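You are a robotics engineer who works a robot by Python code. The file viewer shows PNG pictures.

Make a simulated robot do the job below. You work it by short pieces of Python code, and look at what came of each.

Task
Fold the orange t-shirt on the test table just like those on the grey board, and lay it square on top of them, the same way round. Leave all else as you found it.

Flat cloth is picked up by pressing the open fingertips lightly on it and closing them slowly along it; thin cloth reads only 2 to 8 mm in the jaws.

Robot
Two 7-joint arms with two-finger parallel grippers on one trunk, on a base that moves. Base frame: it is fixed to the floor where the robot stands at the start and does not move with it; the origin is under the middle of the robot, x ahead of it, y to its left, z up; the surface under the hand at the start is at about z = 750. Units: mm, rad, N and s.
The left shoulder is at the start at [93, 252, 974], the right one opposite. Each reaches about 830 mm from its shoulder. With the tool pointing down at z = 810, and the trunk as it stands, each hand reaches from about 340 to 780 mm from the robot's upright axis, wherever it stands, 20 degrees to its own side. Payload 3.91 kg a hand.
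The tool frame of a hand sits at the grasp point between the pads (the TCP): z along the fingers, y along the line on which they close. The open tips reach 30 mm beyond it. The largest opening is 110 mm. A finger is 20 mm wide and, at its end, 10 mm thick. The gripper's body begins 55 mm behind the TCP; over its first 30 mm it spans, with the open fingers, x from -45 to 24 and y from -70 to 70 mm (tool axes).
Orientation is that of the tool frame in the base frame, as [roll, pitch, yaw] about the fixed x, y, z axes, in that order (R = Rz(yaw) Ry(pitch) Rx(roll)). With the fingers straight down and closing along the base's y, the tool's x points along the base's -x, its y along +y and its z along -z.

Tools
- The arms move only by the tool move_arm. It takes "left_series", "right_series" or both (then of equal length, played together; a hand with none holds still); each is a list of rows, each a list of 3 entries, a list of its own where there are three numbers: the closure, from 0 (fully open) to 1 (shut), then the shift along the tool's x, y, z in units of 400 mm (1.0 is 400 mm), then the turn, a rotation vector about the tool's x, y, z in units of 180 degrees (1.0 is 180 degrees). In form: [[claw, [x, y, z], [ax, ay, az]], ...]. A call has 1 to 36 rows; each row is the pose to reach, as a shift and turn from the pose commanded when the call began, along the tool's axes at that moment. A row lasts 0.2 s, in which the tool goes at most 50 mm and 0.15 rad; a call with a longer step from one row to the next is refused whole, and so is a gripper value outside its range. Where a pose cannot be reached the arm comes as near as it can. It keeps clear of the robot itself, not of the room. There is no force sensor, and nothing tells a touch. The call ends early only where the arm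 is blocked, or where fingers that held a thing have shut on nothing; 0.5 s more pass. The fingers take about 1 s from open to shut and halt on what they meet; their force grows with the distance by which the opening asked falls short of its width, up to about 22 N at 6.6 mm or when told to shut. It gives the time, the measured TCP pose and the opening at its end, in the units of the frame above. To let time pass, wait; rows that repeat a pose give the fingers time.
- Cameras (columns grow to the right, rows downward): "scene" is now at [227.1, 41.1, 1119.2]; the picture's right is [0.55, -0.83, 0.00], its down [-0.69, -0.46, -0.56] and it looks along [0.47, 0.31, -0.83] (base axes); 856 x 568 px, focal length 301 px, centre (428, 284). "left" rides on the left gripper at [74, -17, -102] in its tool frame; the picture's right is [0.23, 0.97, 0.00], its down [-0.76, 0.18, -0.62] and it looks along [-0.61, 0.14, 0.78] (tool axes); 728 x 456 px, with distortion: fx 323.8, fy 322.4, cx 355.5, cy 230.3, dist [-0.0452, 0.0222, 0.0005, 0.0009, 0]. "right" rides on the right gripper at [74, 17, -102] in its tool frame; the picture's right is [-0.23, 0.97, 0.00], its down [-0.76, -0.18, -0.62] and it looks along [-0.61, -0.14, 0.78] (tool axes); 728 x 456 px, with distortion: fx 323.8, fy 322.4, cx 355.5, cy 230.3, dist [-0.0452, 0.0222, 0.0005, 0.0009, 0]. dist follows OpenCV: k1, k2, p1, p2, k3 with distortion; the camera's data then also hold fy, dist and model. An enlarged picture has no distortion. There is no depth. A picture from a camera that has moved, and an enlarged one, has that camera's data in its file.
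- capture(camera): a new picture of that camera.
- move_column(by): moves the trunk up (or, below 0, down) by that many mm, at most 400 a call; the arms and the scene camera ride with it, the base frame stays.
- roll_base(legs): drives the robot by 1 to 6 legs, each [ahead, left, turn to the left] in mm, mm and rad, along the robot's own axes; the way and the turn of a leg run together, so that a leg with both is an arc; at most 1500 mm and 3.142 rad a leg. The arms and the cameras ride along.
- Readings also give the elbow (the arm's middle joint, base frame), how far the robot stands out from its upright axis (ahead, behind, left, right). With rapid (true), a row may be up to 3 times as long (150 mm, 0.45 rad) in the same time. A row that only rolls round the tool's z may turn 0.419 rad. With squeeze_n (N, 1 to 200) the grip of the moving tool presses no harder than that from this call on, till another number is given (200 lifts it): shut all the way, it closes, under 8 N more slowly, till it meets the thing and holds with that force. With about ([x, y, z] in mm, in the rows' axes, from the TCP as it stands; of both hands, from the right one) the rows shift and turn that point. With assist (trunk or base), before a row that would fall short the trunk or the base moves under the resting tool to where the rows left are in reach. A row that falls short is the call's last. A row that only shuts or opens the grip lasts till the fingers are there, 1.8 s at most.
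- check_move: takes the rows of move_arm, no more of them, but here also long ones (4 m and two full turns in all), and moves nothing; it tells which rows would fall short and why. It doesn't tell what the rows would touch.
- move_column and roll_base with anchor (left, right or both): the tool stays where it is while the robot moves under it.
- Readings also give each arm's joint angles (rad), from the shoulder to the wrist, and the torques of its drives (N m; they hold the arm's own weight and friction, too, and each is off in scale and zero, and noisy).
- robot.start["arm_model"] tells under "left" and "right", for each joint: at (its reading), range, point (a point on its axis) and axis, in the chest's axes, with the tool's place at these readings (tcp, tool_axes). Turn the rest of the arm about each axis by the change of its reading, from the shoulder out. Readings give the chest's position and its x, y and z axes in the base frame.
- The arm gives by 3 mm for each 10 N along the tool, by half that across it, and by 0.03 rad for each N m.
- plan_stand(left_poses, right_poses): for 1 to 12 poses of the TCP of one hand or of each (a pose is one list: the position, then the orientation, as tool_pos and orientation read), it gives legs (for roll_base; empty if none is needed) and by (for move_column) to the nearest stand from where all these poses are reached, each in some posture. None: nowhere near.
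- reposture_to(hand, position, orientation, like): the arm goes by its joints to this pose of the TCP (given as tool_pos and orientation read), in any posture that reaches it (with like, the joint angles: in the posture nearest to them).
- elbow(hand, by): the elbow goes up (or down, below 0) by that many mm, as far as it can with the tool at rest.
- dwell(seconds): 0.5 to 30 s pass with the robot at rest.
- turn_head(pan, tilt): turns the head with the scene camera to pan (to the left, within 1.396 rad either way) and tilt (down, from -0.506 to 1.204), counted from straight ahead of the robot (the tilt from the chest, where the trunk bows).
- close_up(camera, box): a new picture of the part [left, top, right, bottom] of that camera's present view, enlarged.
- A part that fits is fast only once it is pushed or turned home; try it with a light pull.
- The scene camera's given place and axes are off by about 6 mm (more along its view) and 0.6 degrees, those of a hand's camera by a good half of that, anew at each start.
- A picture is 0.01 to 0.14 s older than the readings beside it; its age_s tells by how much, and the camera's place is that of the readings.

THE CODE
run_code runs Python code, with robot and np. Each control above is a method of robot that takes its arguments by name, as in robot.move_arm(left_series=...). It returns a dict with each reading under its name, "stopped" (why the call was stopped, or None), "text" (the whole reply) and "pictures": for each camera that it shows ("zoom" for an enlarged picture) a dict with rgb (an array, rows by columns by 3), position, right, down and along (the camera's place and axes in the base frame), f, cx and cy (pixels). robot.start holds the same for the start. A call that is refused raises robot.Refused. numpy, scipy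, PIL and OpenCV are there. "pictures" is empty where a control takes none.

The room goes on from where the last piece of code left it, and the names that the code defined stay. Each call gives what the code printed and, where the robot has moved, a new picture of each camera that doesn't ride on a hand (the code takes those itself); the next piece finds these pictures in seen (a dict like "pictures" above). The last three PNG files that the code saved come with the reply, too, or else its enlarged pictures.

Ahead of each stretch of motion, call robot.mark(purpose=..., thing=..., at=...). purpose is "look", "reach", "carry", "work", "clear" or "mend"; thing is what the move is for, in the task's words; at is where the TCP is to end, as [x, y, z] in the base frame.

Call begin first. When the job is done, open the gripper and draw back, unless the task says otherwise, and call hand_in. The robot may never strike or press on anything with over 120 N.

Request:
begin()

```text
The code runs in /workdir/runs/start0.
clock: 0.0
left_tool_pos: [358.8, 478.1, 900.8]
left_orientation: [3.138, 0.005, -3.137]
left_gripper_width: 109.9
left_joint angles: [-0.922, 1.475, 1.96, 2.117, 1.775, -1.899, 0.489]
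left_joint torques: [5.92, -0.1, 7.42, -1.69, 0.05, 0.02, -0.03]
left_elbow: [89.1, 585.9, 985.1]
right_tool_pos: [370.1, 5.2, 905.1]
right_orientation: [-3.14, 0.005, 3.134]
right_gripper_width: 109.9
right_joint angles: [2.435, 0.222, -1.382, 2.002, 1.857, -1.695, 1.824]
right_joint torques: [16.48, 0.91, 7.36, -2.02, -0.09, 0.02, -0.01]
right_elbow: [415.9, -295.9, 1050.2]
trunk travel left (down, up): [-232.0, 282.0]
robot x, y, heading: [1.5, -1.2, 0.001]
stands out: [480.0, 320.0, 650.0, 360.0]
chest position: [77.3, -0.1, 985.6]
chest axes: [[0.7969, 0.0, -0.6042], [0.0, 1.0, 0.0], [0.6042, 0.0, 0.7969]]
head pan, tilt: [0.583, 0.974]
at 0 s; pictures: scene
```

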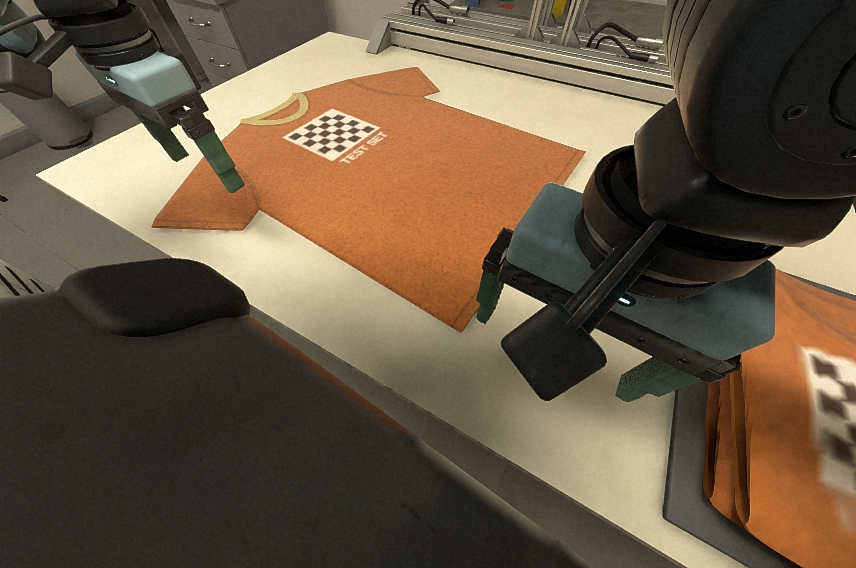

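```python
from PIL import Image
print(robot.start.keys())
print({k:v for k,v in robot.start['pictures']['scene'].items() if k!='rgb'})
print(robot.start['arm_model'])
for c in ['left','right']:
    r=robot.capture(camera=c)
    p=r['pictures'][c]
    print({k:v for k,v in p.items() if k!='rgb'})
    Image.fromarray(p['rgb']).save(c+'.png')
print(r['text'])
print([m for m in dir(robot) if not m.startswith('_')])
```

```text
dict_keys(['stopped', 'text', 'clock', 'left_tool_pos', 'left_orientation', 'left_gripper_width', 'left_joint angles', 'left_joint torques', 'left_elbow', 'right_tool_pos', 'right_orientation', 'right_gripper_width', 'right_joint angles', 'right_joint torques', 'right_elbow', 'trunk travel left (down, up)', 'robot x, y, heading', 'stands out', 'chest position', 'chest axes', 'head pan, tilt', 'pictures', 'arm_model'])
{'position': array([ 227.1,   41.1, 1119.2]), 'right': array([ 0.5506, -0.8347,  0.    ]), 'down': array([-0.6903, -0.4554, -0.5622]), 'along': array([ 0.4693,  0.3096, -0.827 ]), 'f': 300.8, 'cx': 428.0, 'cy': 284.0, 'age_s': 0.016}
{'left': {'at': [-0.92136, 1.47393, 1.96088, 2.11691, 1.77587, -1.89962, 0.48852], 'range': [[-1.15192, 2.96706], [-0.40143, 2.56563], [-2.56563, 2.56563], [0.03491, 2.51327], [-2.86234, 2.86234], [-2.00713, 2.00713], [-3.00197, 3.00197]], 'point': [[20.0, 182.0, 0.0], [20.0, 252.0, 0.0], [12.3, 351.4, -5.8], [9.5, 585.9, 6.3], [61.5, 569.5, 93.4], [159.7, 477.5, 253.2], [193.1, 477.7, 209.5]], 'axis': [[0.0, -1.0, 0.0], [0.6048, 0.0, -0.7964], [0.077, -0.9953, 0.0585], [0.8608, 0.0368, -0.5076], [-0.4699, 0.4405, -0.7649], [-0.3667, -0.8857, -0.2848], [-0.6082, -0.0035, 0.7938]], 'slides': [False, False, False, False, False, False, False], 'tcp': [275.2, 478.2, 102.4], 'tool_axes': [[-0.7938, -0.0056, -0.6082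], [-0.0066, 1.0, -0.0006], [0.6082, 0.0035, -0.7938]]}, 'right': {'at': [2.43456, 0.22148, -1.383, 2.00172, 1.85633, -1.69402, 1.82457], 'range': [[-1.15192, 2.96706], [-0.40143, 2.56563], [-2.56563, 2.56563], [0.03491, 2.51327], [-2.86234, 2.86234], [-2.00713, 2.00713], [-3.00197, 3.00197]], 'point': [[20.0, -182.0, 0.0], [20.0, -252.0, 0.0], [83.3, -273.9, 74.1], [230.9, -296.4, 255.4], [221.9, -195.7, 274.2], [166.3, 5.3, 263.7], [199.8, 5.3, 220.0]], 'axis': [[0.0, -1.0, 0.0], [0.7603, 0.0, -0.6496], [0.6337, -0.2197, 0.7417], [-0.7736, -0.1821, 0.607], [-0.2662, 0.9626, -0.0506], [0.7697, 0.2439, 0.59], [0.6086, -0.001, -0.7935]], 'slides': [False, False, False, False, False, False, False], 'tcp': [282.0, 5.2, 112.9], 'tool_axes': [[-0.7934, 0.0075, -0.6086], [0.0066, 1.0, 0.0037], [0.6086, -0.001, -0.7935]]}}
{'position': array([ 284.6,  459.3, 1001.9]), 'right': array([-0.2339,  0.9723,  0.0015]), 'down': array([0.757 , 0.1812, 0.6279]), 'along': array([ 0.6101,  0.1479, -0.7784]), 'f': 323.8, 'cx': 355.5, 'cy': 230.3, 'fy': 322.4, 'dist': array([-0.0452,  0.0222,  0.0005,  0.0009,  0.    ]), 'model': 'radial', 'age_s': 0.03}
{'position': array([ 295.4,   23.1, 1006. ]), 'right': array([ 2.333e-01,  9.724e-01, -2.000e-04]), 'down': array([ 0.7568, -0.1814,  0.628 ]), 'along': array([ 0.6107, -0.1466, -0.7782]), 'f': 323.8, 'cx': 355.5, 'cy': 230.3, 'fy': 322.4, 'dist': array([-0.0452,  0.0222,  0.0005,  0.0009,  0.    ]), 'model': 'radial', 'age_s': 0.049}
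taken
['Refused', 'start']
at 0 s; pictures: left.png, right.png
```

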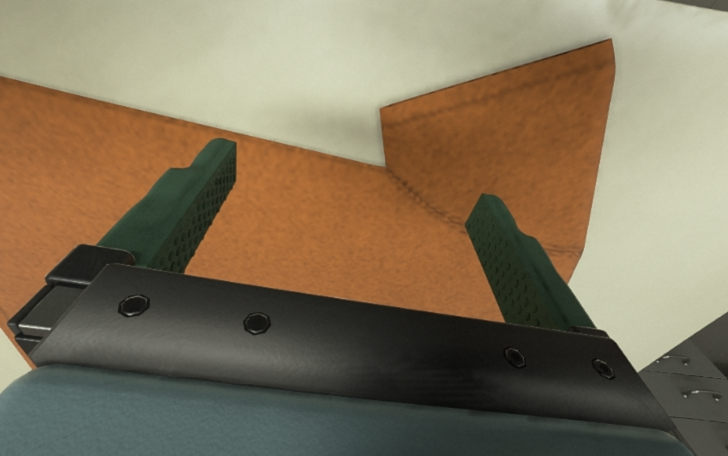

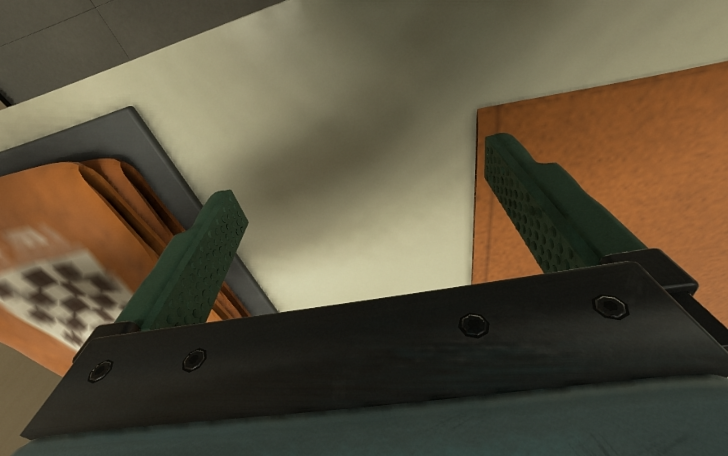

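```python
import cv2, time
from scipy.spatial.transform import Rotation as Rot
np.set_printoptions(precision=1,suppress=True)
def ray(p,u,v):
    x=(u-p['cx'])/p['f']; y=(v-p['cy'])/p.get('fy',p['f'])
    if 'dist' in p and p['dist'] is not None and np.any(p['dist']):
        K=np.array([[p['f'],0,p['cx']],[0,p.get('fy',p['f']),p['cy']],[0,0,1.]])
        x,y=cv2.undistortPoints(np.array([[[u,v]]],float),K,np.array(p['dist'],float))[0,0]
    return p['right']*x+p['down']*y+p['along']
def onz(p,u,v,z=750):
    d=ray(p,u,v); t=(z-p['position'][2])/d[2]; return p['position']+t*d
def proj(p,P):
    P=np.atleast_2d(np.array(P,float))-p['position']
    X=np.stack([P@p['right'],P@p['down'],P@p['along']],-1)
    x=X[:,0]/X[:,2]; y=X[:,1]/X[:,2]
    if 'dist' in p and p['dist'] is not None:
        k1,k2,p1,p2,k3=p['dist']; r2=x*x+y*y; r=1+k1*r2+k2*r2*r2+k3*r2**3
        x,y=x*r+2*p1*x*y+p2*(r2+2*x*x), y*r+p1*(r2+2*y*y)+2*p2*x*y
    return np.stack([x*p['f']+p['cx'],y*p.get('fy',p['f'])+p['cy']],-1),X[:,2]
def topview(p,x0,x1,y0,y1,z=750,s=1.0,grid=50):
    # image: up = +x, left = +y
    xs=np.arange(x1,x0,-1/s); ys=np.arange(y1,y0,-1/s)
    XX,YY=np.meshgrid(xs,ys,indexing='ij')
    uv,dep=proj(p,np.stack([XX.ravel(),YY.ravel(),np.full(XX.size,z)],-1))
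    uv[dep<=0]=-10
    m=uv.reshape(*XX.shape,2).astype(np.float32)
    im=cv2.remap(p['rgb'],m[...,0],m[...,1],cv2.INTER_CUBIC)
    im=np.ascontiguousarray(im)
    if grid:
        ov=im.copy()
        for x in range(int(np.ceil(x0/grid))*grid,int(x1)+1,grid):
            r=int(round((x1-x)*s)); cv2.line(ov,(0,r),(im.shape[1],r),(0,255,255),1); cv2.putText(im,str(x),(2,r-2),0,0.4,(0,0,255),1); cv2.putText(ov,str(x),(2,r-2),0,0.4,(0,0,255),1)
        for y in range(int(np.ceil(y0/grid))*grid,int(y1)+1,grid):
            c=int(round((y1-y)*s)); cv2.line(ov,(c,0),(c,im.shape[0]),(0,255,255),1); cv2.putText(im,str(y),(c+2,12),0,0.4,(0,0,255),1); cv2.putText(ov,str(y),(c+2,12),0,0.4,(0,0,255),1)
        im=cv2.addWeighted(im,0.75,ov,0.25,0)
    return im
def save(im,n): Image.fromarray(im).save(n)
S0=robot.start['pictures']['scene']
L0=robot.capture(camera='left')['pictures']['left']; R0=robot.capture(camera='right')['pictures']['right']
save(topview(S0,150,1000,-400,850,s=1),'top0.png')
robot.mark(purpose='look',thing='folded shirts on the grey board',at=[370,5,905])
r=robot.turn_head(pan=-0.65,tilt=0.974)
print(r['text'])
```

```text
clock: 1.8
left_tool_pos: [358.8, 478.1, 900.8]
left_orientation: [3.138, 0.005, -3.137]
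left_gripper_width: 109.9
left_joint angles: [-0.922, 1.475, 1.96, 2.117, 1.775, -1.899, 0.489]
left_joint torques: [5.82, -0.03, 7.35, -1.78, 0.03, 0.05, -0.03]
left_elbow: [89.1, 585.9, 985.1]
right_tool_pos: [370.1, 5.2, 905.1]
right_orientation: [-3.14, 0.005, 3.134]
right_gripper_width: 109.9
right_joint angles: [2.435, 0.222, -1.382, 2.002, 1.857, -1.695, 1.824]
right_joint torques: [16.7, 0.99, 7.08, -1.7, -0.11, 0.04, -0.05]
right_elbow: [415.9, -295.9, 1050.2]
trunk travel left (down, up): [-232.0, 282.0]
robot x, y, heading: [1.5, -1.2, 0.001]
stands out: [480.0, 320.0, 650.0, 360.0]
chest position: [77.3, -0.1, 985.6]
chest axes: [[0.7969, 0.0, -0.6042], [0.0, 1.0, 0.0], [0.6042, 0.0, 0.7969]]
head pan, tilt: [-0.651, 0.974]
at 2 s; pictures: scene, top0.png
```

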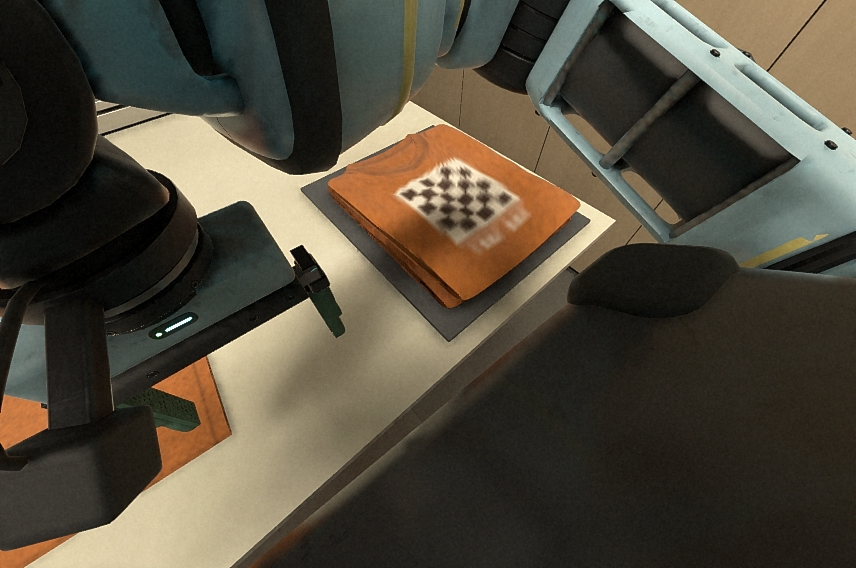

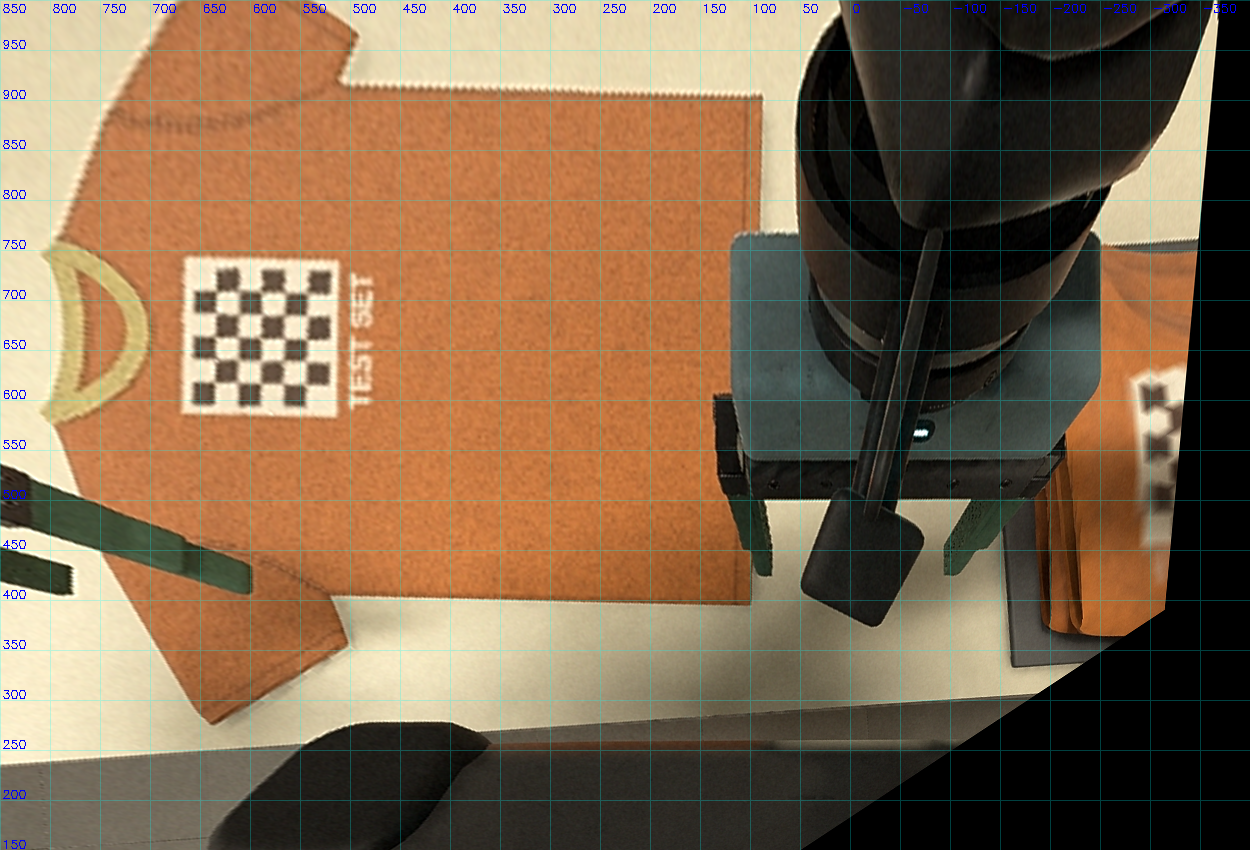

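```python
S1=seen['scene']
Z1=robot.close_up(camera='scene',box=[285,100,625,345])['pictures']['zoom']
save(Z1['rgb'],'z1.png')
Z2=robot.close_up(camera='scene',box=[310,160,490,320])['pictures']['zoom']
save(Z2['rgb'],'z2.png')
print({k:v for k,v in Z1.items() if k!='rgb'},Z1['rgb'].shape)
save(topview(Z1,280,830,-600,-80,z=750,s=2),'top1.png')
```

```text
{'position': array([ 224.2,  -45.1, 1119.2]), 'right': array([-0.6, -0.8,  0. ]), 'down': array([-0.7,  0.5, -0.6]), 'along': array([ 0.4, -0.3, -0.8]), 'f': 697.4, 'cx': 365.4, 'cy': 426.6, 'age_s': 0.029} (568, 856, 3)
at 2 s; pictures: z1.png, z2.png, top1.png
```

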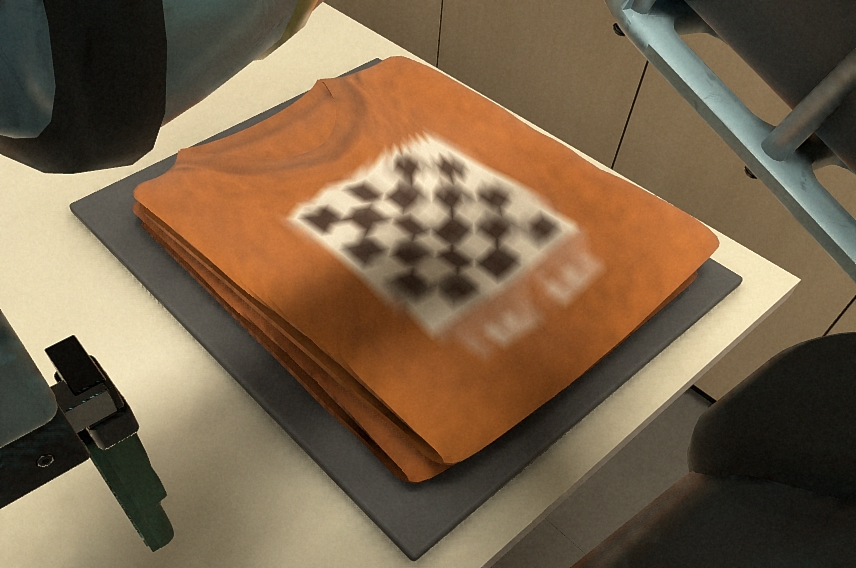

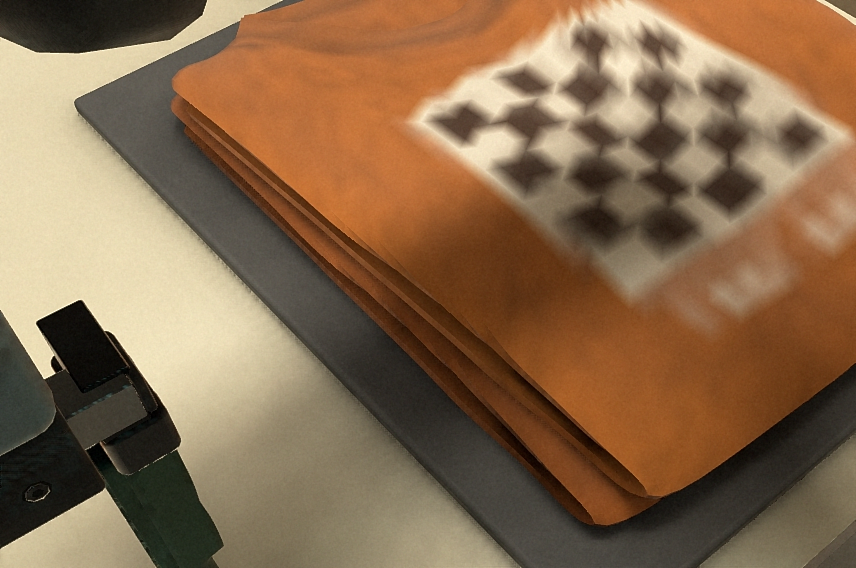

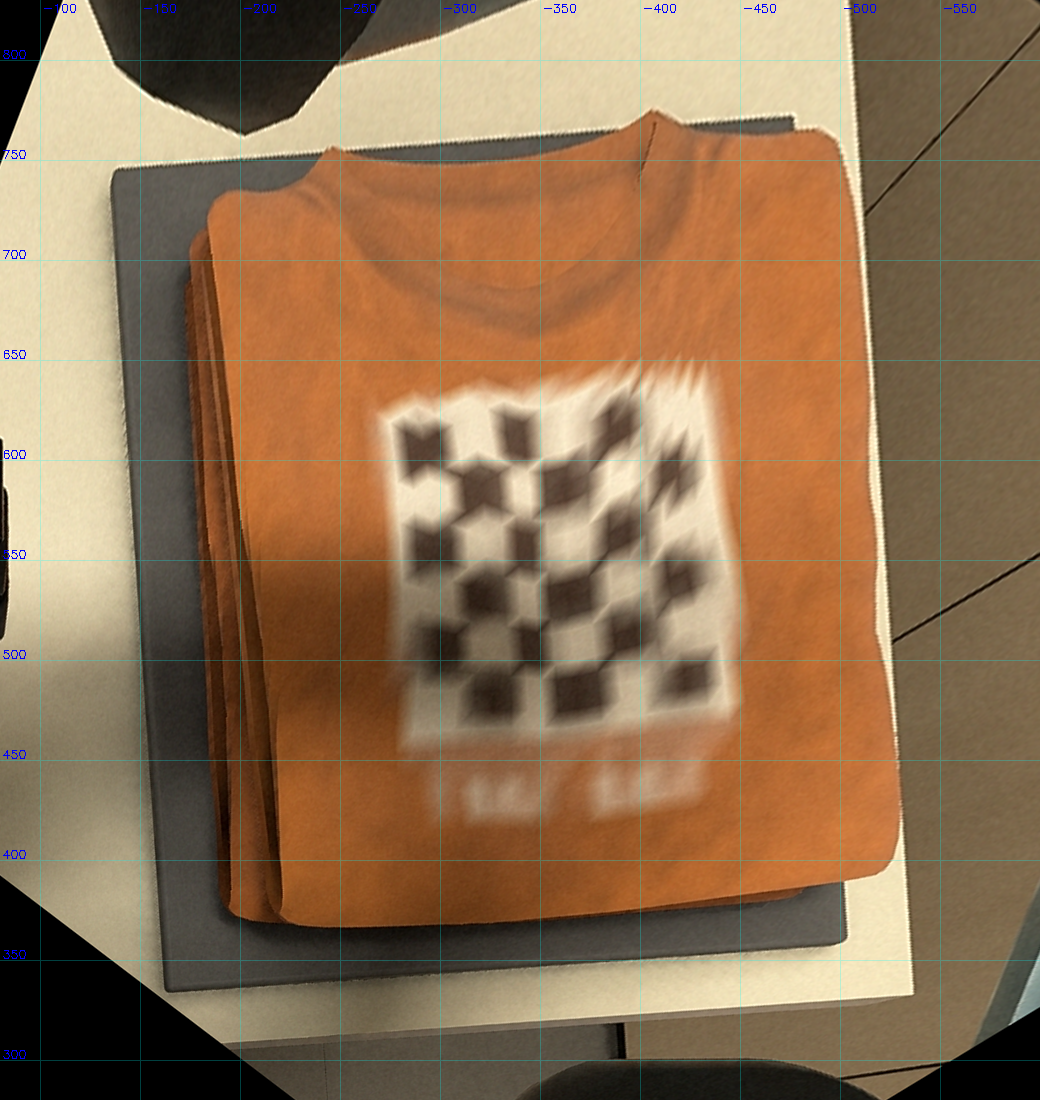

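```python
Z=robot.close_up(camera='right',box=[20,120,280,330])['pictures']['zoom']; save(Z['rgb'],'z1.png'); ZR1=Z
Z=robot.close_up(camera='scene',box=[390,235,510,315])['pictures']['zoom']; save(Z['rgb'],'z2.png'); ZS2=Z
Z=robot.close_up(camera='scene',box=[315,115,465,215])['pictures']['zoom']; save(Z['rgb'],'z3.png'); ZS3=Z
```

```text
at 2 s; pictures: z1.png, z2.png, z3.png
```

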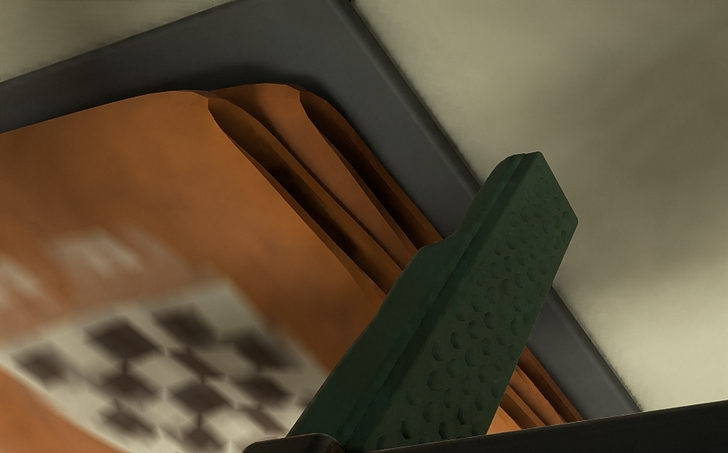

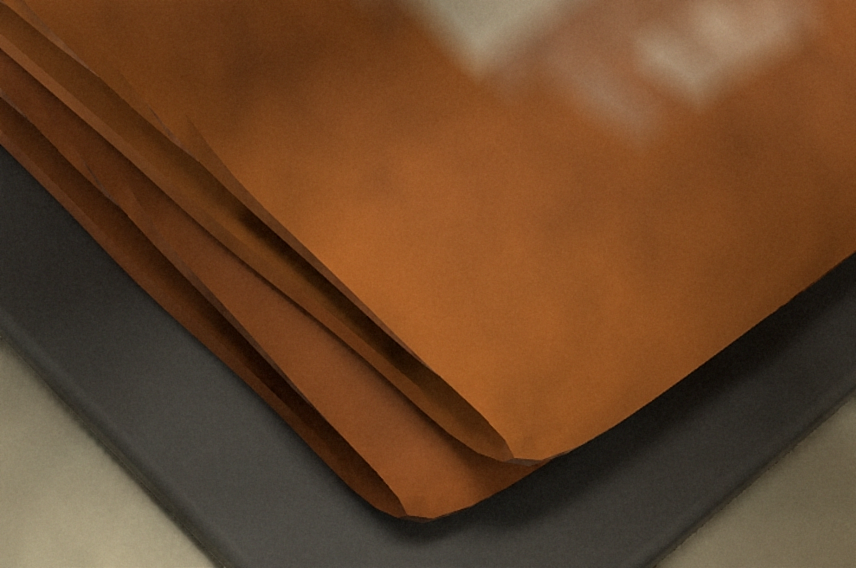

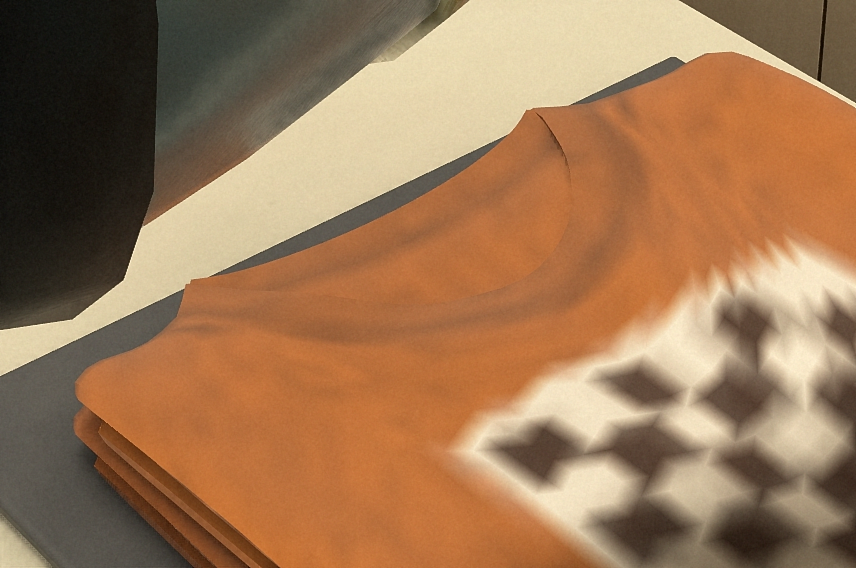

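```python
Z=robot.close_up(camera='left',box=[360,20,640,200])['pictures']['zoom']; save(Z['rgb'],'z1.png'); ZL1=Z
Z=robot.close_up(camera='right',box=[430,80,580,200])['pictures']['zoom']; save(Z['rgb'],'z2.png'); ZR2=Z
Z=robot.close_up(camera='scene',box=[150,340,290,460])['pictures']['zoom']; save(Z['rgb'],'z3.png'); ZS4=Z
```

```text
at 2 s; pictures: z1.png, z2.png, z3.png
```

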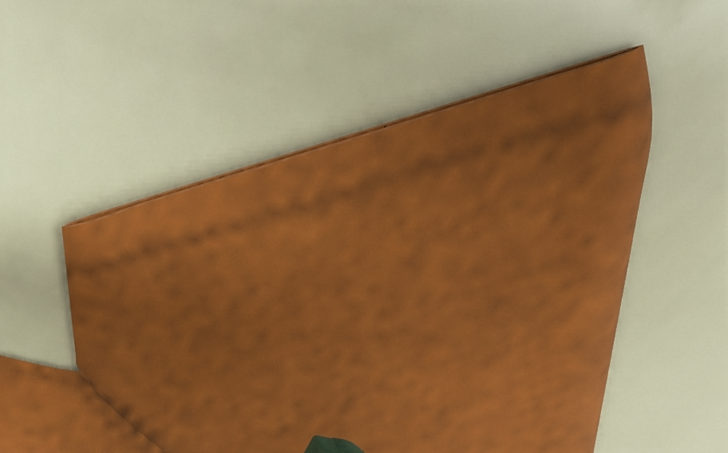

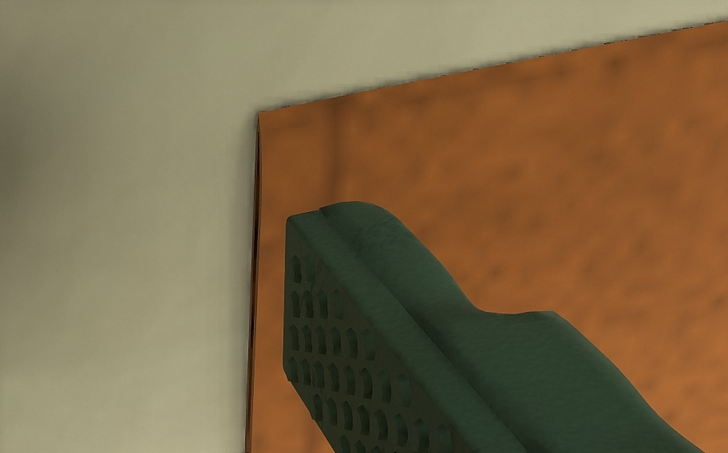

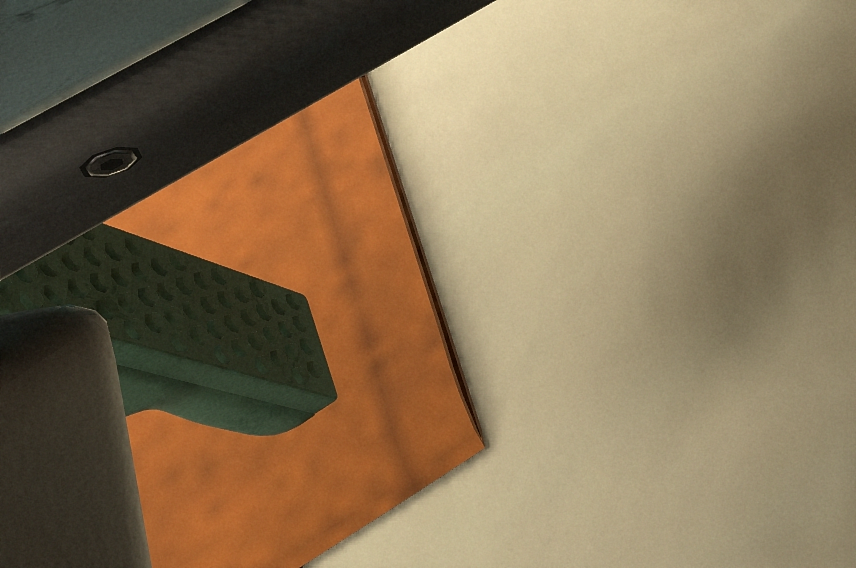

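```python
def tri(obs):
    A=np.zeros((3,3)); b=np.zeros(3)
    for p,u,v in obs:
        d=ray(p,u,v); d/=np.linalg.norm(d); M=np.eye(3)-np.outer(d,d); A+=M; b+=M@p['position']
    X=np.linalg.solve(A,b)
    res=[np.linalg.norm(np.cross(X-p['position'],ray(p,u,v)/np.linalg.norm(ray(p,u,v)))) for p,u,v in obs]
    return X,np.array(res)
print('hem near',tri([(ZS4,486,447),(ZR2,259,112)]),tri([(S0,461,331),(ZR2,259,112)]),tri([(S0,461,331),(ZS4,486,447)]))
print('cuff top',tri([(S0,152,227),(ZL1,643,45)]))
print('cuff bot',tri([(S0,243,230),(ZL1,63,227)]))
print('armpit',tri([(S0,260,209),(ZL1,78,371)]))
print('board corner',tri([(Z1,415,558),(R0,131,106)]),tri([(S0,664,517),(R0,131,106)]),tri([(S0,664,517),(Z1,415,558)]))
print('stack top fold corner',tri([(ZS2,512,459),(ZR1,208,95)]))
print('stack low fold corner',tri([(ZS2,405,515),(ZR1,299,92)]))
for n,uv in dict(hemN=(461,331),hemF=(585,151),armN=(260,209),armF=(423,97),cuffNb=(243,230),cuffNt=(152,227),cuffFb=(440,92),cuffFt=(417,67),colN=(241,121),colF=(303,93),tblNL=(37,175),tblFL=(329,32),rig1=(392,46),rig2=(660,103)).items():
    print(n,onz(S0,*uv,752))
for uv in [(0,105),(290,0)]: print('edge R',onz(R0,*uv,750))
print('edge L',onz(L0,728,14,750),onz(L0,655,0,750))
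save(topview(S0,150,1300,-200,1150,s=0.8),'top0.png')
```

```text
hem near (array([399.5,  99.4, 743.3]), array([1.8, 1.8])) (array([410. , 104.8, 722. ]), array([0.2, 0.2])) (array([401.3, 102.1, 738.6]), array([1.2, 1.2]))
cuff top (array([275.8, 639.2, 748.3]), array([0.1, 0.1]))
cuff bot (array([357. , 496.4, 754.2]), array([1.8, 1.8]))
armpit (array([405.3, 515.5, 752.9]), array([0.1, 0.1]))
board corner (array([ 331.5, -161.4,  759.2]), array([0.8, 0.8])) (array([ 328.7, -152. ,  770.6]), array([0.5, 0.5])) (array([ 336.8, -167. ,  743. ]), array([0.4, 0.4]))
stack top fold corner (array([ 352. , -195.3,  799.7]), array([0.9, 0.9]))
stack low fold corner (array([ 362.8, -180.9,  781.7]), array([0.1, 0.1]))
hemN [396.4 100.1 752. ]
hemF [901.2  88.9 752. ]
armN [405.6 516.6 752. ]
armF [911.  507.6 752. ]
cuffNb [355.9 498.6 752. ]
cuffNt [275.5 633.2 752. ]
cuffFb [958.  485.8 752. ]
cuffFt [1052.4  623.7  752. ]
colN [579.3 797.  752. ]
colF [757.4 779.9 752. ]
tblNL [229.3 959.9 752. ]
tblFL [1120.7 1037.3  752. ]
rig1 [1139.5  780.8  752. ]
rig2 [1210.9   -4.1  752. ]
edge R [ 307.2 -267.5  750. ]
edge R [297.6 -21.5 750. ]
edge L [248.2 700.6 750. ] [251.6 649.3 750. ]
at 2 s; pictures: top0.png
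```

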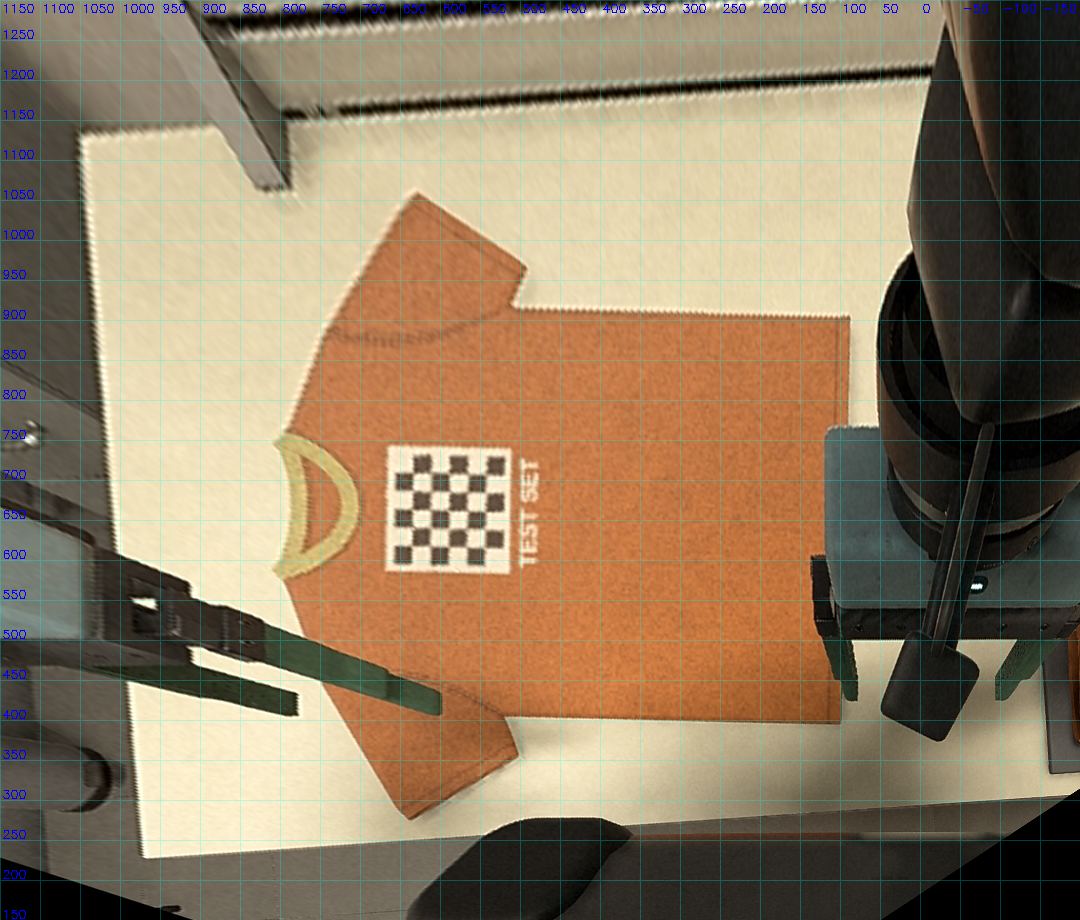

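```python
robot.mark(purpose='look',thing='orange t-shirt and the way to the left',at=[359,478,901])
r=robot.turn_head(pan=1.15,tilt=0.65)
S2=robot.capture(camera='scene')['pictures']['scene']
uv,_=proj(S2,[[500,850,752],[850,850,752],[500,650,752],[850,650,752]]); print(uv)
b=[int(uv[:,0].min()),int(uv[:,1].min()),int(uv[:,0].max()),int(uv[:,1].max())]
ZC=robot.close_up(camera='scene',box=b)['pictures']['zoom']; save(ZC['rgb'],'z1.png')
save(topview(ZC,450,880,600,880,z=752,s=2.5),'top1.png')
```

```text
[[414.2 222.6]
 [511.2 203.7]
 [444.3 255. ]
 [553.8 228.7]]
at 4 s; pictures: scene, z1.png, top1.png
```

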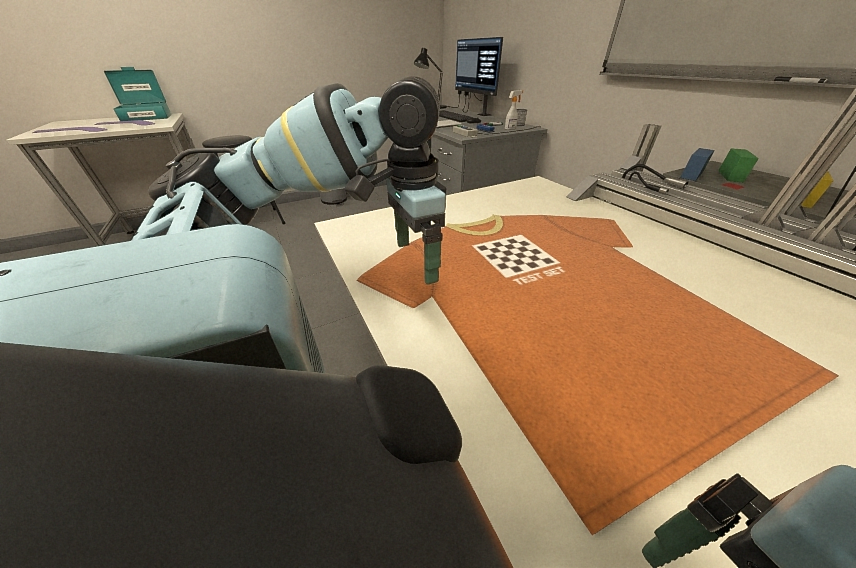

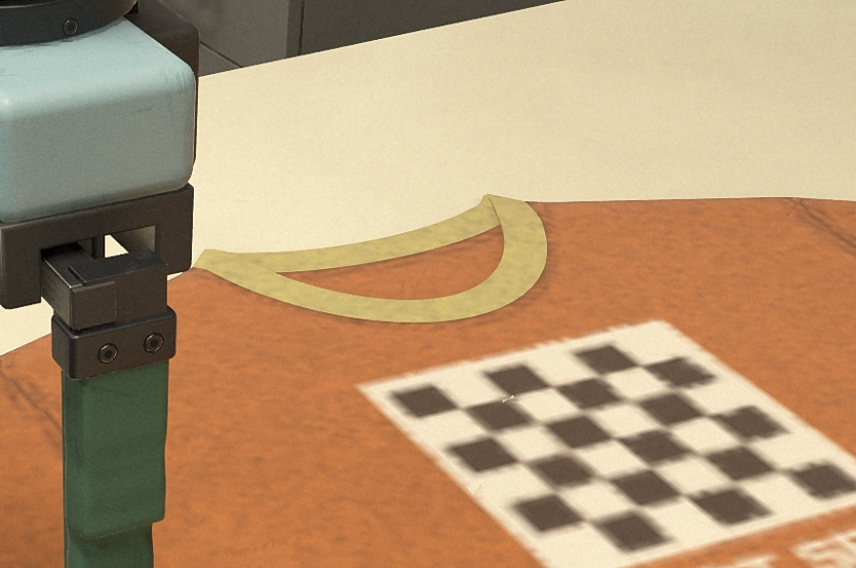

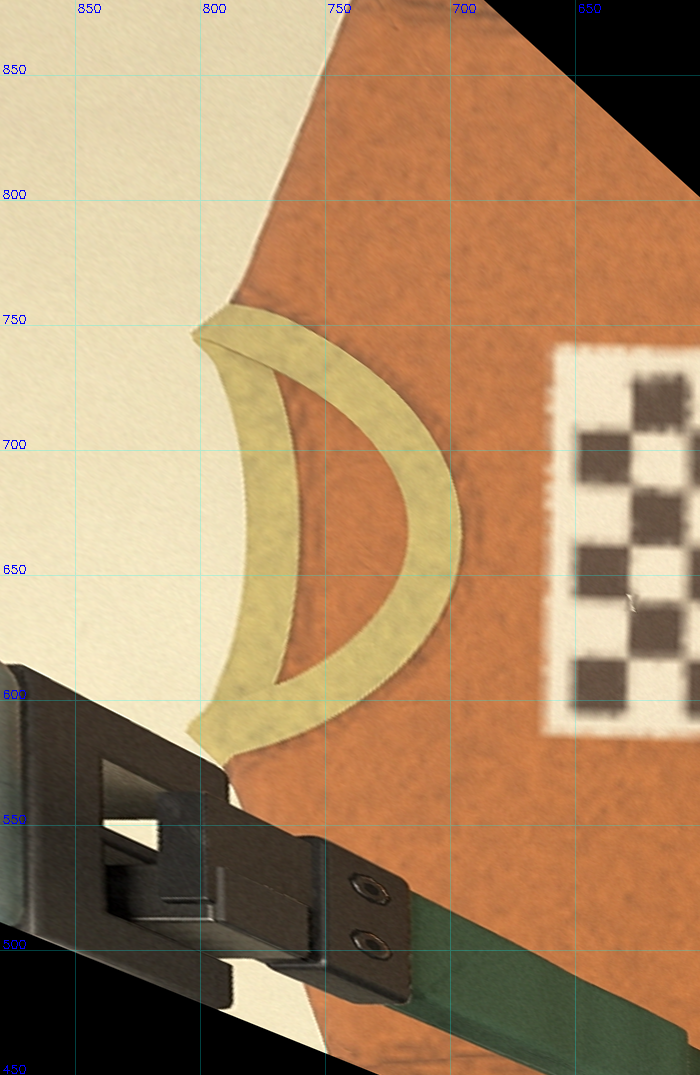

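```python
ims=[]
for z in (780,795):
    row=[topview(p,320,740,-480,-150,z=z,s=1.2) for p in (S0,Z1,R0)]
    ims.append(np.hstack(row))
save(np.vstack(ims),'cmp.png')
for n,uv in dict(hemN=(593,535),hemF=(839,376),cuffNt=(356,280),cuffNb=(416,308),armF=(618,247),cuffFb=(633,247),cuffFt=(613,220)).items(): print(n,onz(S2,*uv,752))
save(topview(S2,200,1100,0,900,z=752,s=1.1),'top2.png')
```

```text
hemN [394.9  96.8 752. ]
hemF [898.3  83.8 752. ]
cuffNt [275.2 636.1 752. ]
cuffNb [361.  496.4 752. ]
armF [927.9 501.7 752. ]
cuffFb [963.4 485.9 752. ]
cuffFt [1053.5  621.5  752. ]
at 4 s; pictures: cmp.png, top2.png
```

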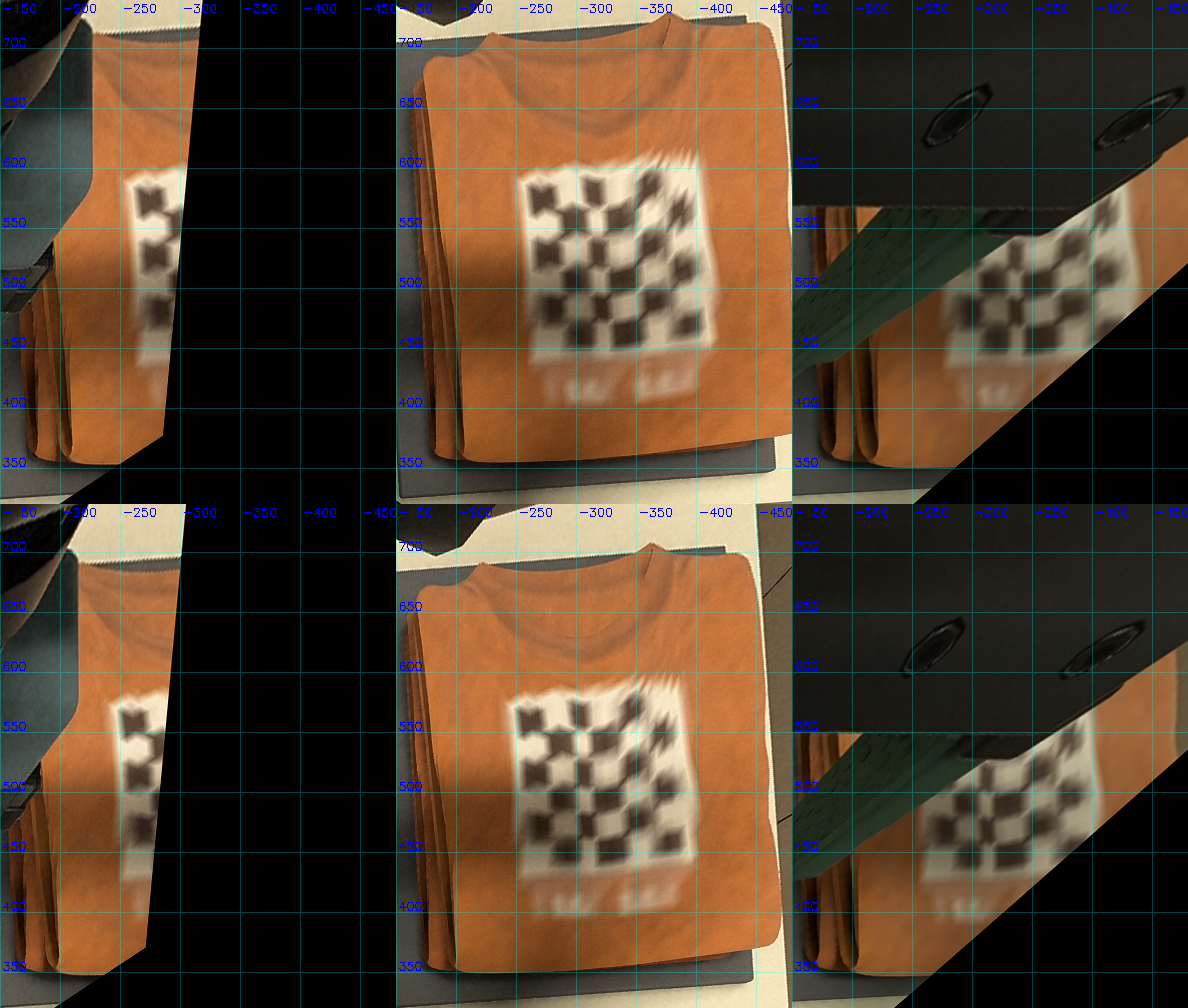

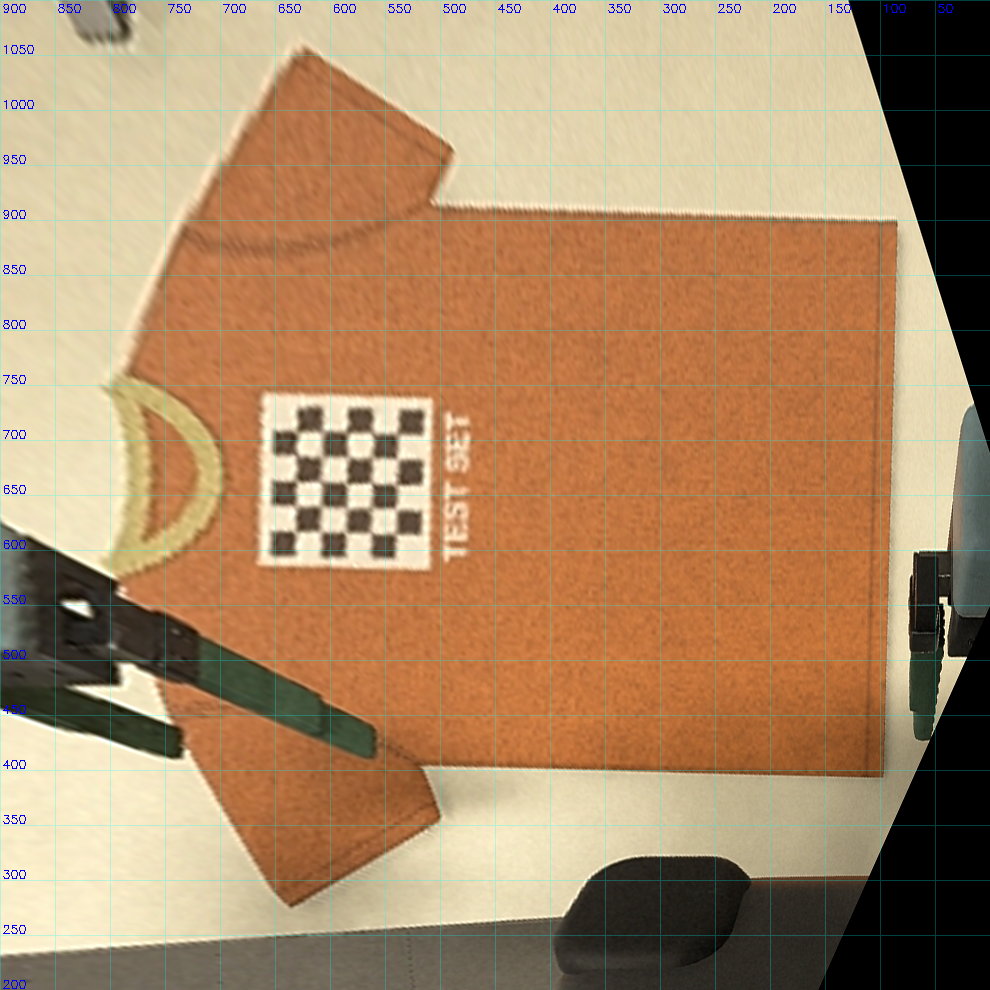

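```python
def RPY(o): return Rot.from_euler('xyz',o)
def Rz(a): return Rot.from_rotvec([0,0,a])
def down(yaw,tilt=0,tdir=0):
    "tool down, tool x along yaw; tips leaned by tilt towards heading tdir"
    R=Rot.from_euler('xyz',[np.pi,0,yaw])
    ax=np.array([np.sin(tdir),-np.cos(tdir),0.])
    return Rot.from_rotvec(ax*tilt)*R
state={}
def upd(r):
    state['r']=r
    for h in ('left','right'):
        state[h]=(np.array(r[h+'_tool_pos'],float),RPY(r[h+'_orientation']))
    state['base']=np.array(r['robot x, y, heading'],float)
    return r
upd(r)
def show(r):
    print('t',r['clock'],'stopped',r['stopped'],'base',r['robot x, y, heading'])
    for h in ('left','right'):
        print(h,r[h+'_tool_pos'],r[h+'_orientation'],'w',r[h+'_gripper_width'],'\n   q',r[h+'_joint angles'],'tau',r[h+'_joint torques'],'elb',r[h+'_elbow'])
def claw(w): return float(np.clip(1-w/110.,0,1))
def torows(start,poses):
    p0,R0=start; rows=[]
    for p,R,w in poses:
        rows.append([claw(w),(R0.inv().apply(np.array(p)-p0)/400).tolist(),((R0.inv()*R).as_rotvec()/np.pi).tolist()])
    return rows
def chk(L=None,R=None,st=None):
    kw={}
    if L: kw['left_series']=torows(state['left'],L)
    if R: kw['right_series']=torows(state['right'],R)
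    return robot.check_move(**kw)['text']
D=np.radians
def seq(s):
    yaw=D(90) if s>0 else D(-90)
    pts=[((647,320,860),0),((647,320,778),0),((620,320,1000),0),((480,320,1250),0),((350,320,1370),0),((350,320,1260),0),((550,320,1050),0),((700,320,900),10),((780,320,790),20)]
    return [(np.array([p[0],s*p[1],p[2]],float),down(yaw,D(t),0),40) for p,t in pts]
print(chk(seq(1),seq(-1)))
```

```text
left hand would fall short: row 4, 5, 6, 9 (row 4: joint 2, 6 at its end (1 is at the shoulder); short by 96.0 mm and 0.0 rad; another posture of the arm reaches the last pose; with assist the robot looks for a place from which the rows are in reach)
right hand would fall short: row 4, 5, 6, 7 (row 4: joint 1, 6 at its end (1 is at the shoulder); short by 157.0 mm and 0.0 rad; another posture of the arm reaches the last pose; with assist the robot looks for a place from which the rows are in reach)
at 4 s; pictures: scene
```

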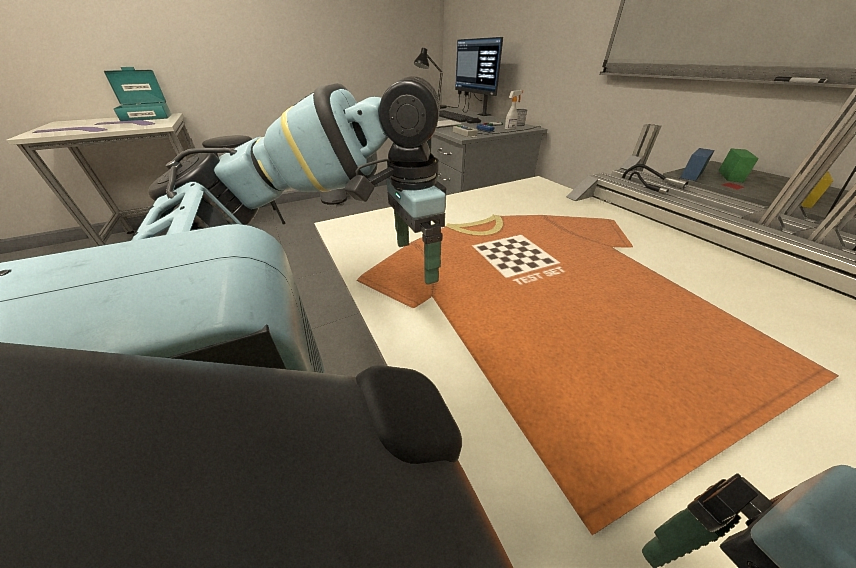

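```python
def seq2(s,tl):
    yaw=D(90) if s>0 else D(-90)
    pts=[(647,320,860),(647,320,778),(620,320,1000),(520,320,1200),(380,320,1350),(380,320,1260),(550,320,1050),(700,320,900),(780,320,790)]
    return [(np.array([p[0],s*p[1],p[2]],float),down(yaw,D(t),0),40) for p,t in zip(pts,tl)]
for tl in ([0,0,10,30,45,45,25,15,25],[0,0,15,45,65,60,30,20,25],[0,0,20,55,85,75,35,20,30]):
    print(tl); print(chk(seq2(1,tl),seq2(-1,tl)))
AM=robot.start['arm_model']
def fk(h,q,chest=None):
    m=AM[h]; R=np.eye(3); t=np.zeros(3); pts=[]
    for i in range(7):
        a=np.array(m['axis'][i]); a=a/np.linalg.norm(a); p=np.array(m['point'][i])
        pts.append(R@p+t)
        Ri=Rot.from_rotvec(a*(q[i]-m['at'][i])).as_matrix()
        t=R@(p-Ri@p)+t; R=R@Ri
    P=R@np.array(m['tcp'])+t; A=R@np.array(m['tool_axes']).T
    cp,ca=chest if chest else (np.array(state['r']['chest position']),np.array(state['r']['chest axes']))
    return cp+ca.T@P, ca.T@A, np.array([cp+ca.T@p for p in pts])
for h in ('left','right'):
    P,A,pts=fk(h,r[h+'_joint angles']); print(P,Rot.from_matrix(A).as_euler('xyz')*1000,pts)
```

```text
[0, 0, 10, 30, 45, 45, 25, 15, 25]
left hand would fall short: row 9 (row 9: joint 2 at its end (1 is at the shoulder); short by 46.0 mm and 0.052 rad; another posture of the arm reaches the last pose; with assist the robot looks for a place from which the rows are in reach)
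right hand would fall short: row 5, 6, 7 (row 5: joint 1, 6 at its end (1 is at the shoulder); short by 169.0 mm and 0.227 rad; another posture of the arm reaches the last pose; with assist the robot looks for a place from which the rows are in reach)
[0, 0, 15, 45, 65, 60, 30, 20, 25]
left hand would fall short: row 9 (row 9: joint 2 at its end (1 is at the shoulder); short by 34.0 mm and 0.017 rad; another posture of the arm reaches the last pose; with assist the robot looks for a place from which the rows are in reach)
right hand would fall short: row 5, 6 (row 5: joint 1, 6 at its end (1 is at the shoulder); short by 60.0 mm and 0.105 rad; another posture of the arm reaches the last pose; with assist the robot looks for a place from which the rows are in reach)
[0, 0, 20, 55, 85, 75, 35, 20, 30]
left hand would fall short: row 9 (row 9: joint 2 at its end (1 is at the shoulder); short by 3.0 mm and 0.0 rad; another posture of the arm reaches the last pose; with assist the robot looks for a place from which the rows are in reach)
[358.8 477.9 900.5] [ 3137.7     4.5 -3136.4] [[  93.2  181.9  973.5]
 [  93.2  251.9  973.5]
 [  83.7  351.3  973.6]
 [  89.1  585.8  984.9]
 [ 183.2  569.3 1022.7]
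 [ 358.   477.1 1090.5]
 [ 358.1  477.3 1035.5]]
[370.2   4.9 905.6] [-3140.5     5.9  3134.7] [[  93.2 -182.1  973.5]
 [  93.2 -252.1  973.5]
 [ 188.4 -274.1  994.4]
 [ 415.6 -296.7 1049.8]
 [ 419.7 -196.  1070.3]
 [ 369.1    5.  1095.7]
 [ 369.4    5.  1040.6]]
at 4 s; pictures: scene
```

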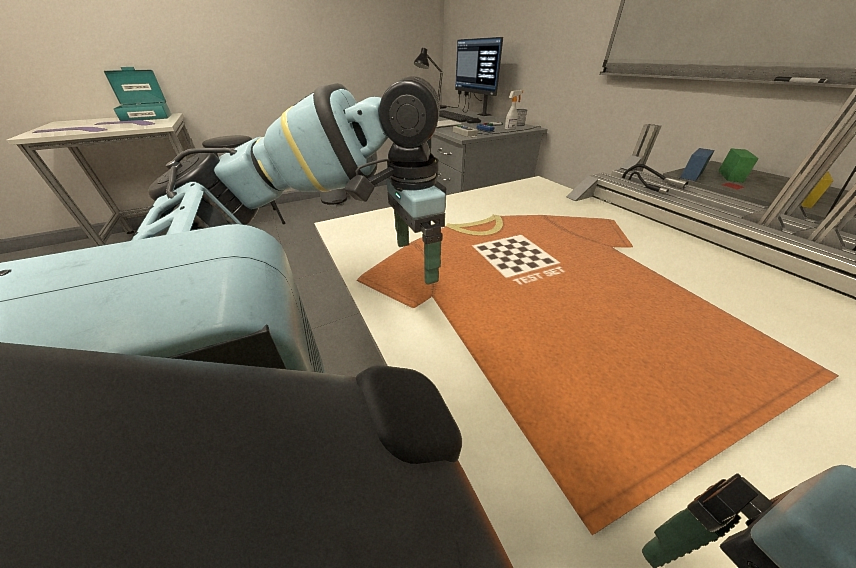

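```python
robot.mark(purpose='reach',thing='orange t-shirt',at=[523,755,860])
r=upd(robot.roll_base(legs=[[-105,395,0.07]])); show(r)
r=upd(robot.turn_head(pan=0.0,tilt=0.85))
S3=robot.capture(camera='scene')['pictures']['scene']
save(topview(S3,200,1100,0,900,z=752,s=1.1),'top2.png')
```

```text
t 8.1 stopped None base [-119.3, 391.8, 0.064]
left [207.8, 893.2, 900.8] [3.138, 0.005, -3.07] w 109.9 
   q [-0.922, 1.473, 1.962, 2.117, 1.777, -1.899, 0.489] tau [5.83, 0.42, 7.46, -1.72, 0.0, -0.03, -0.01] elb [-69.0, 983.0, 984.9]
right [250.7, 422.0, 905.2] [-3.14, 0.005, -3.082] w 109.9 
   q [2.435, 0.222, -1.382, 2.002, 1.857, -1.695, 1.824] tau [16.44, 1.24, 7.15, -1.54, -0.13, 0.08, -0.02] elb [316.1, 124.0, 1050.2]
at 10 s; pictures: scene, top2.png
```

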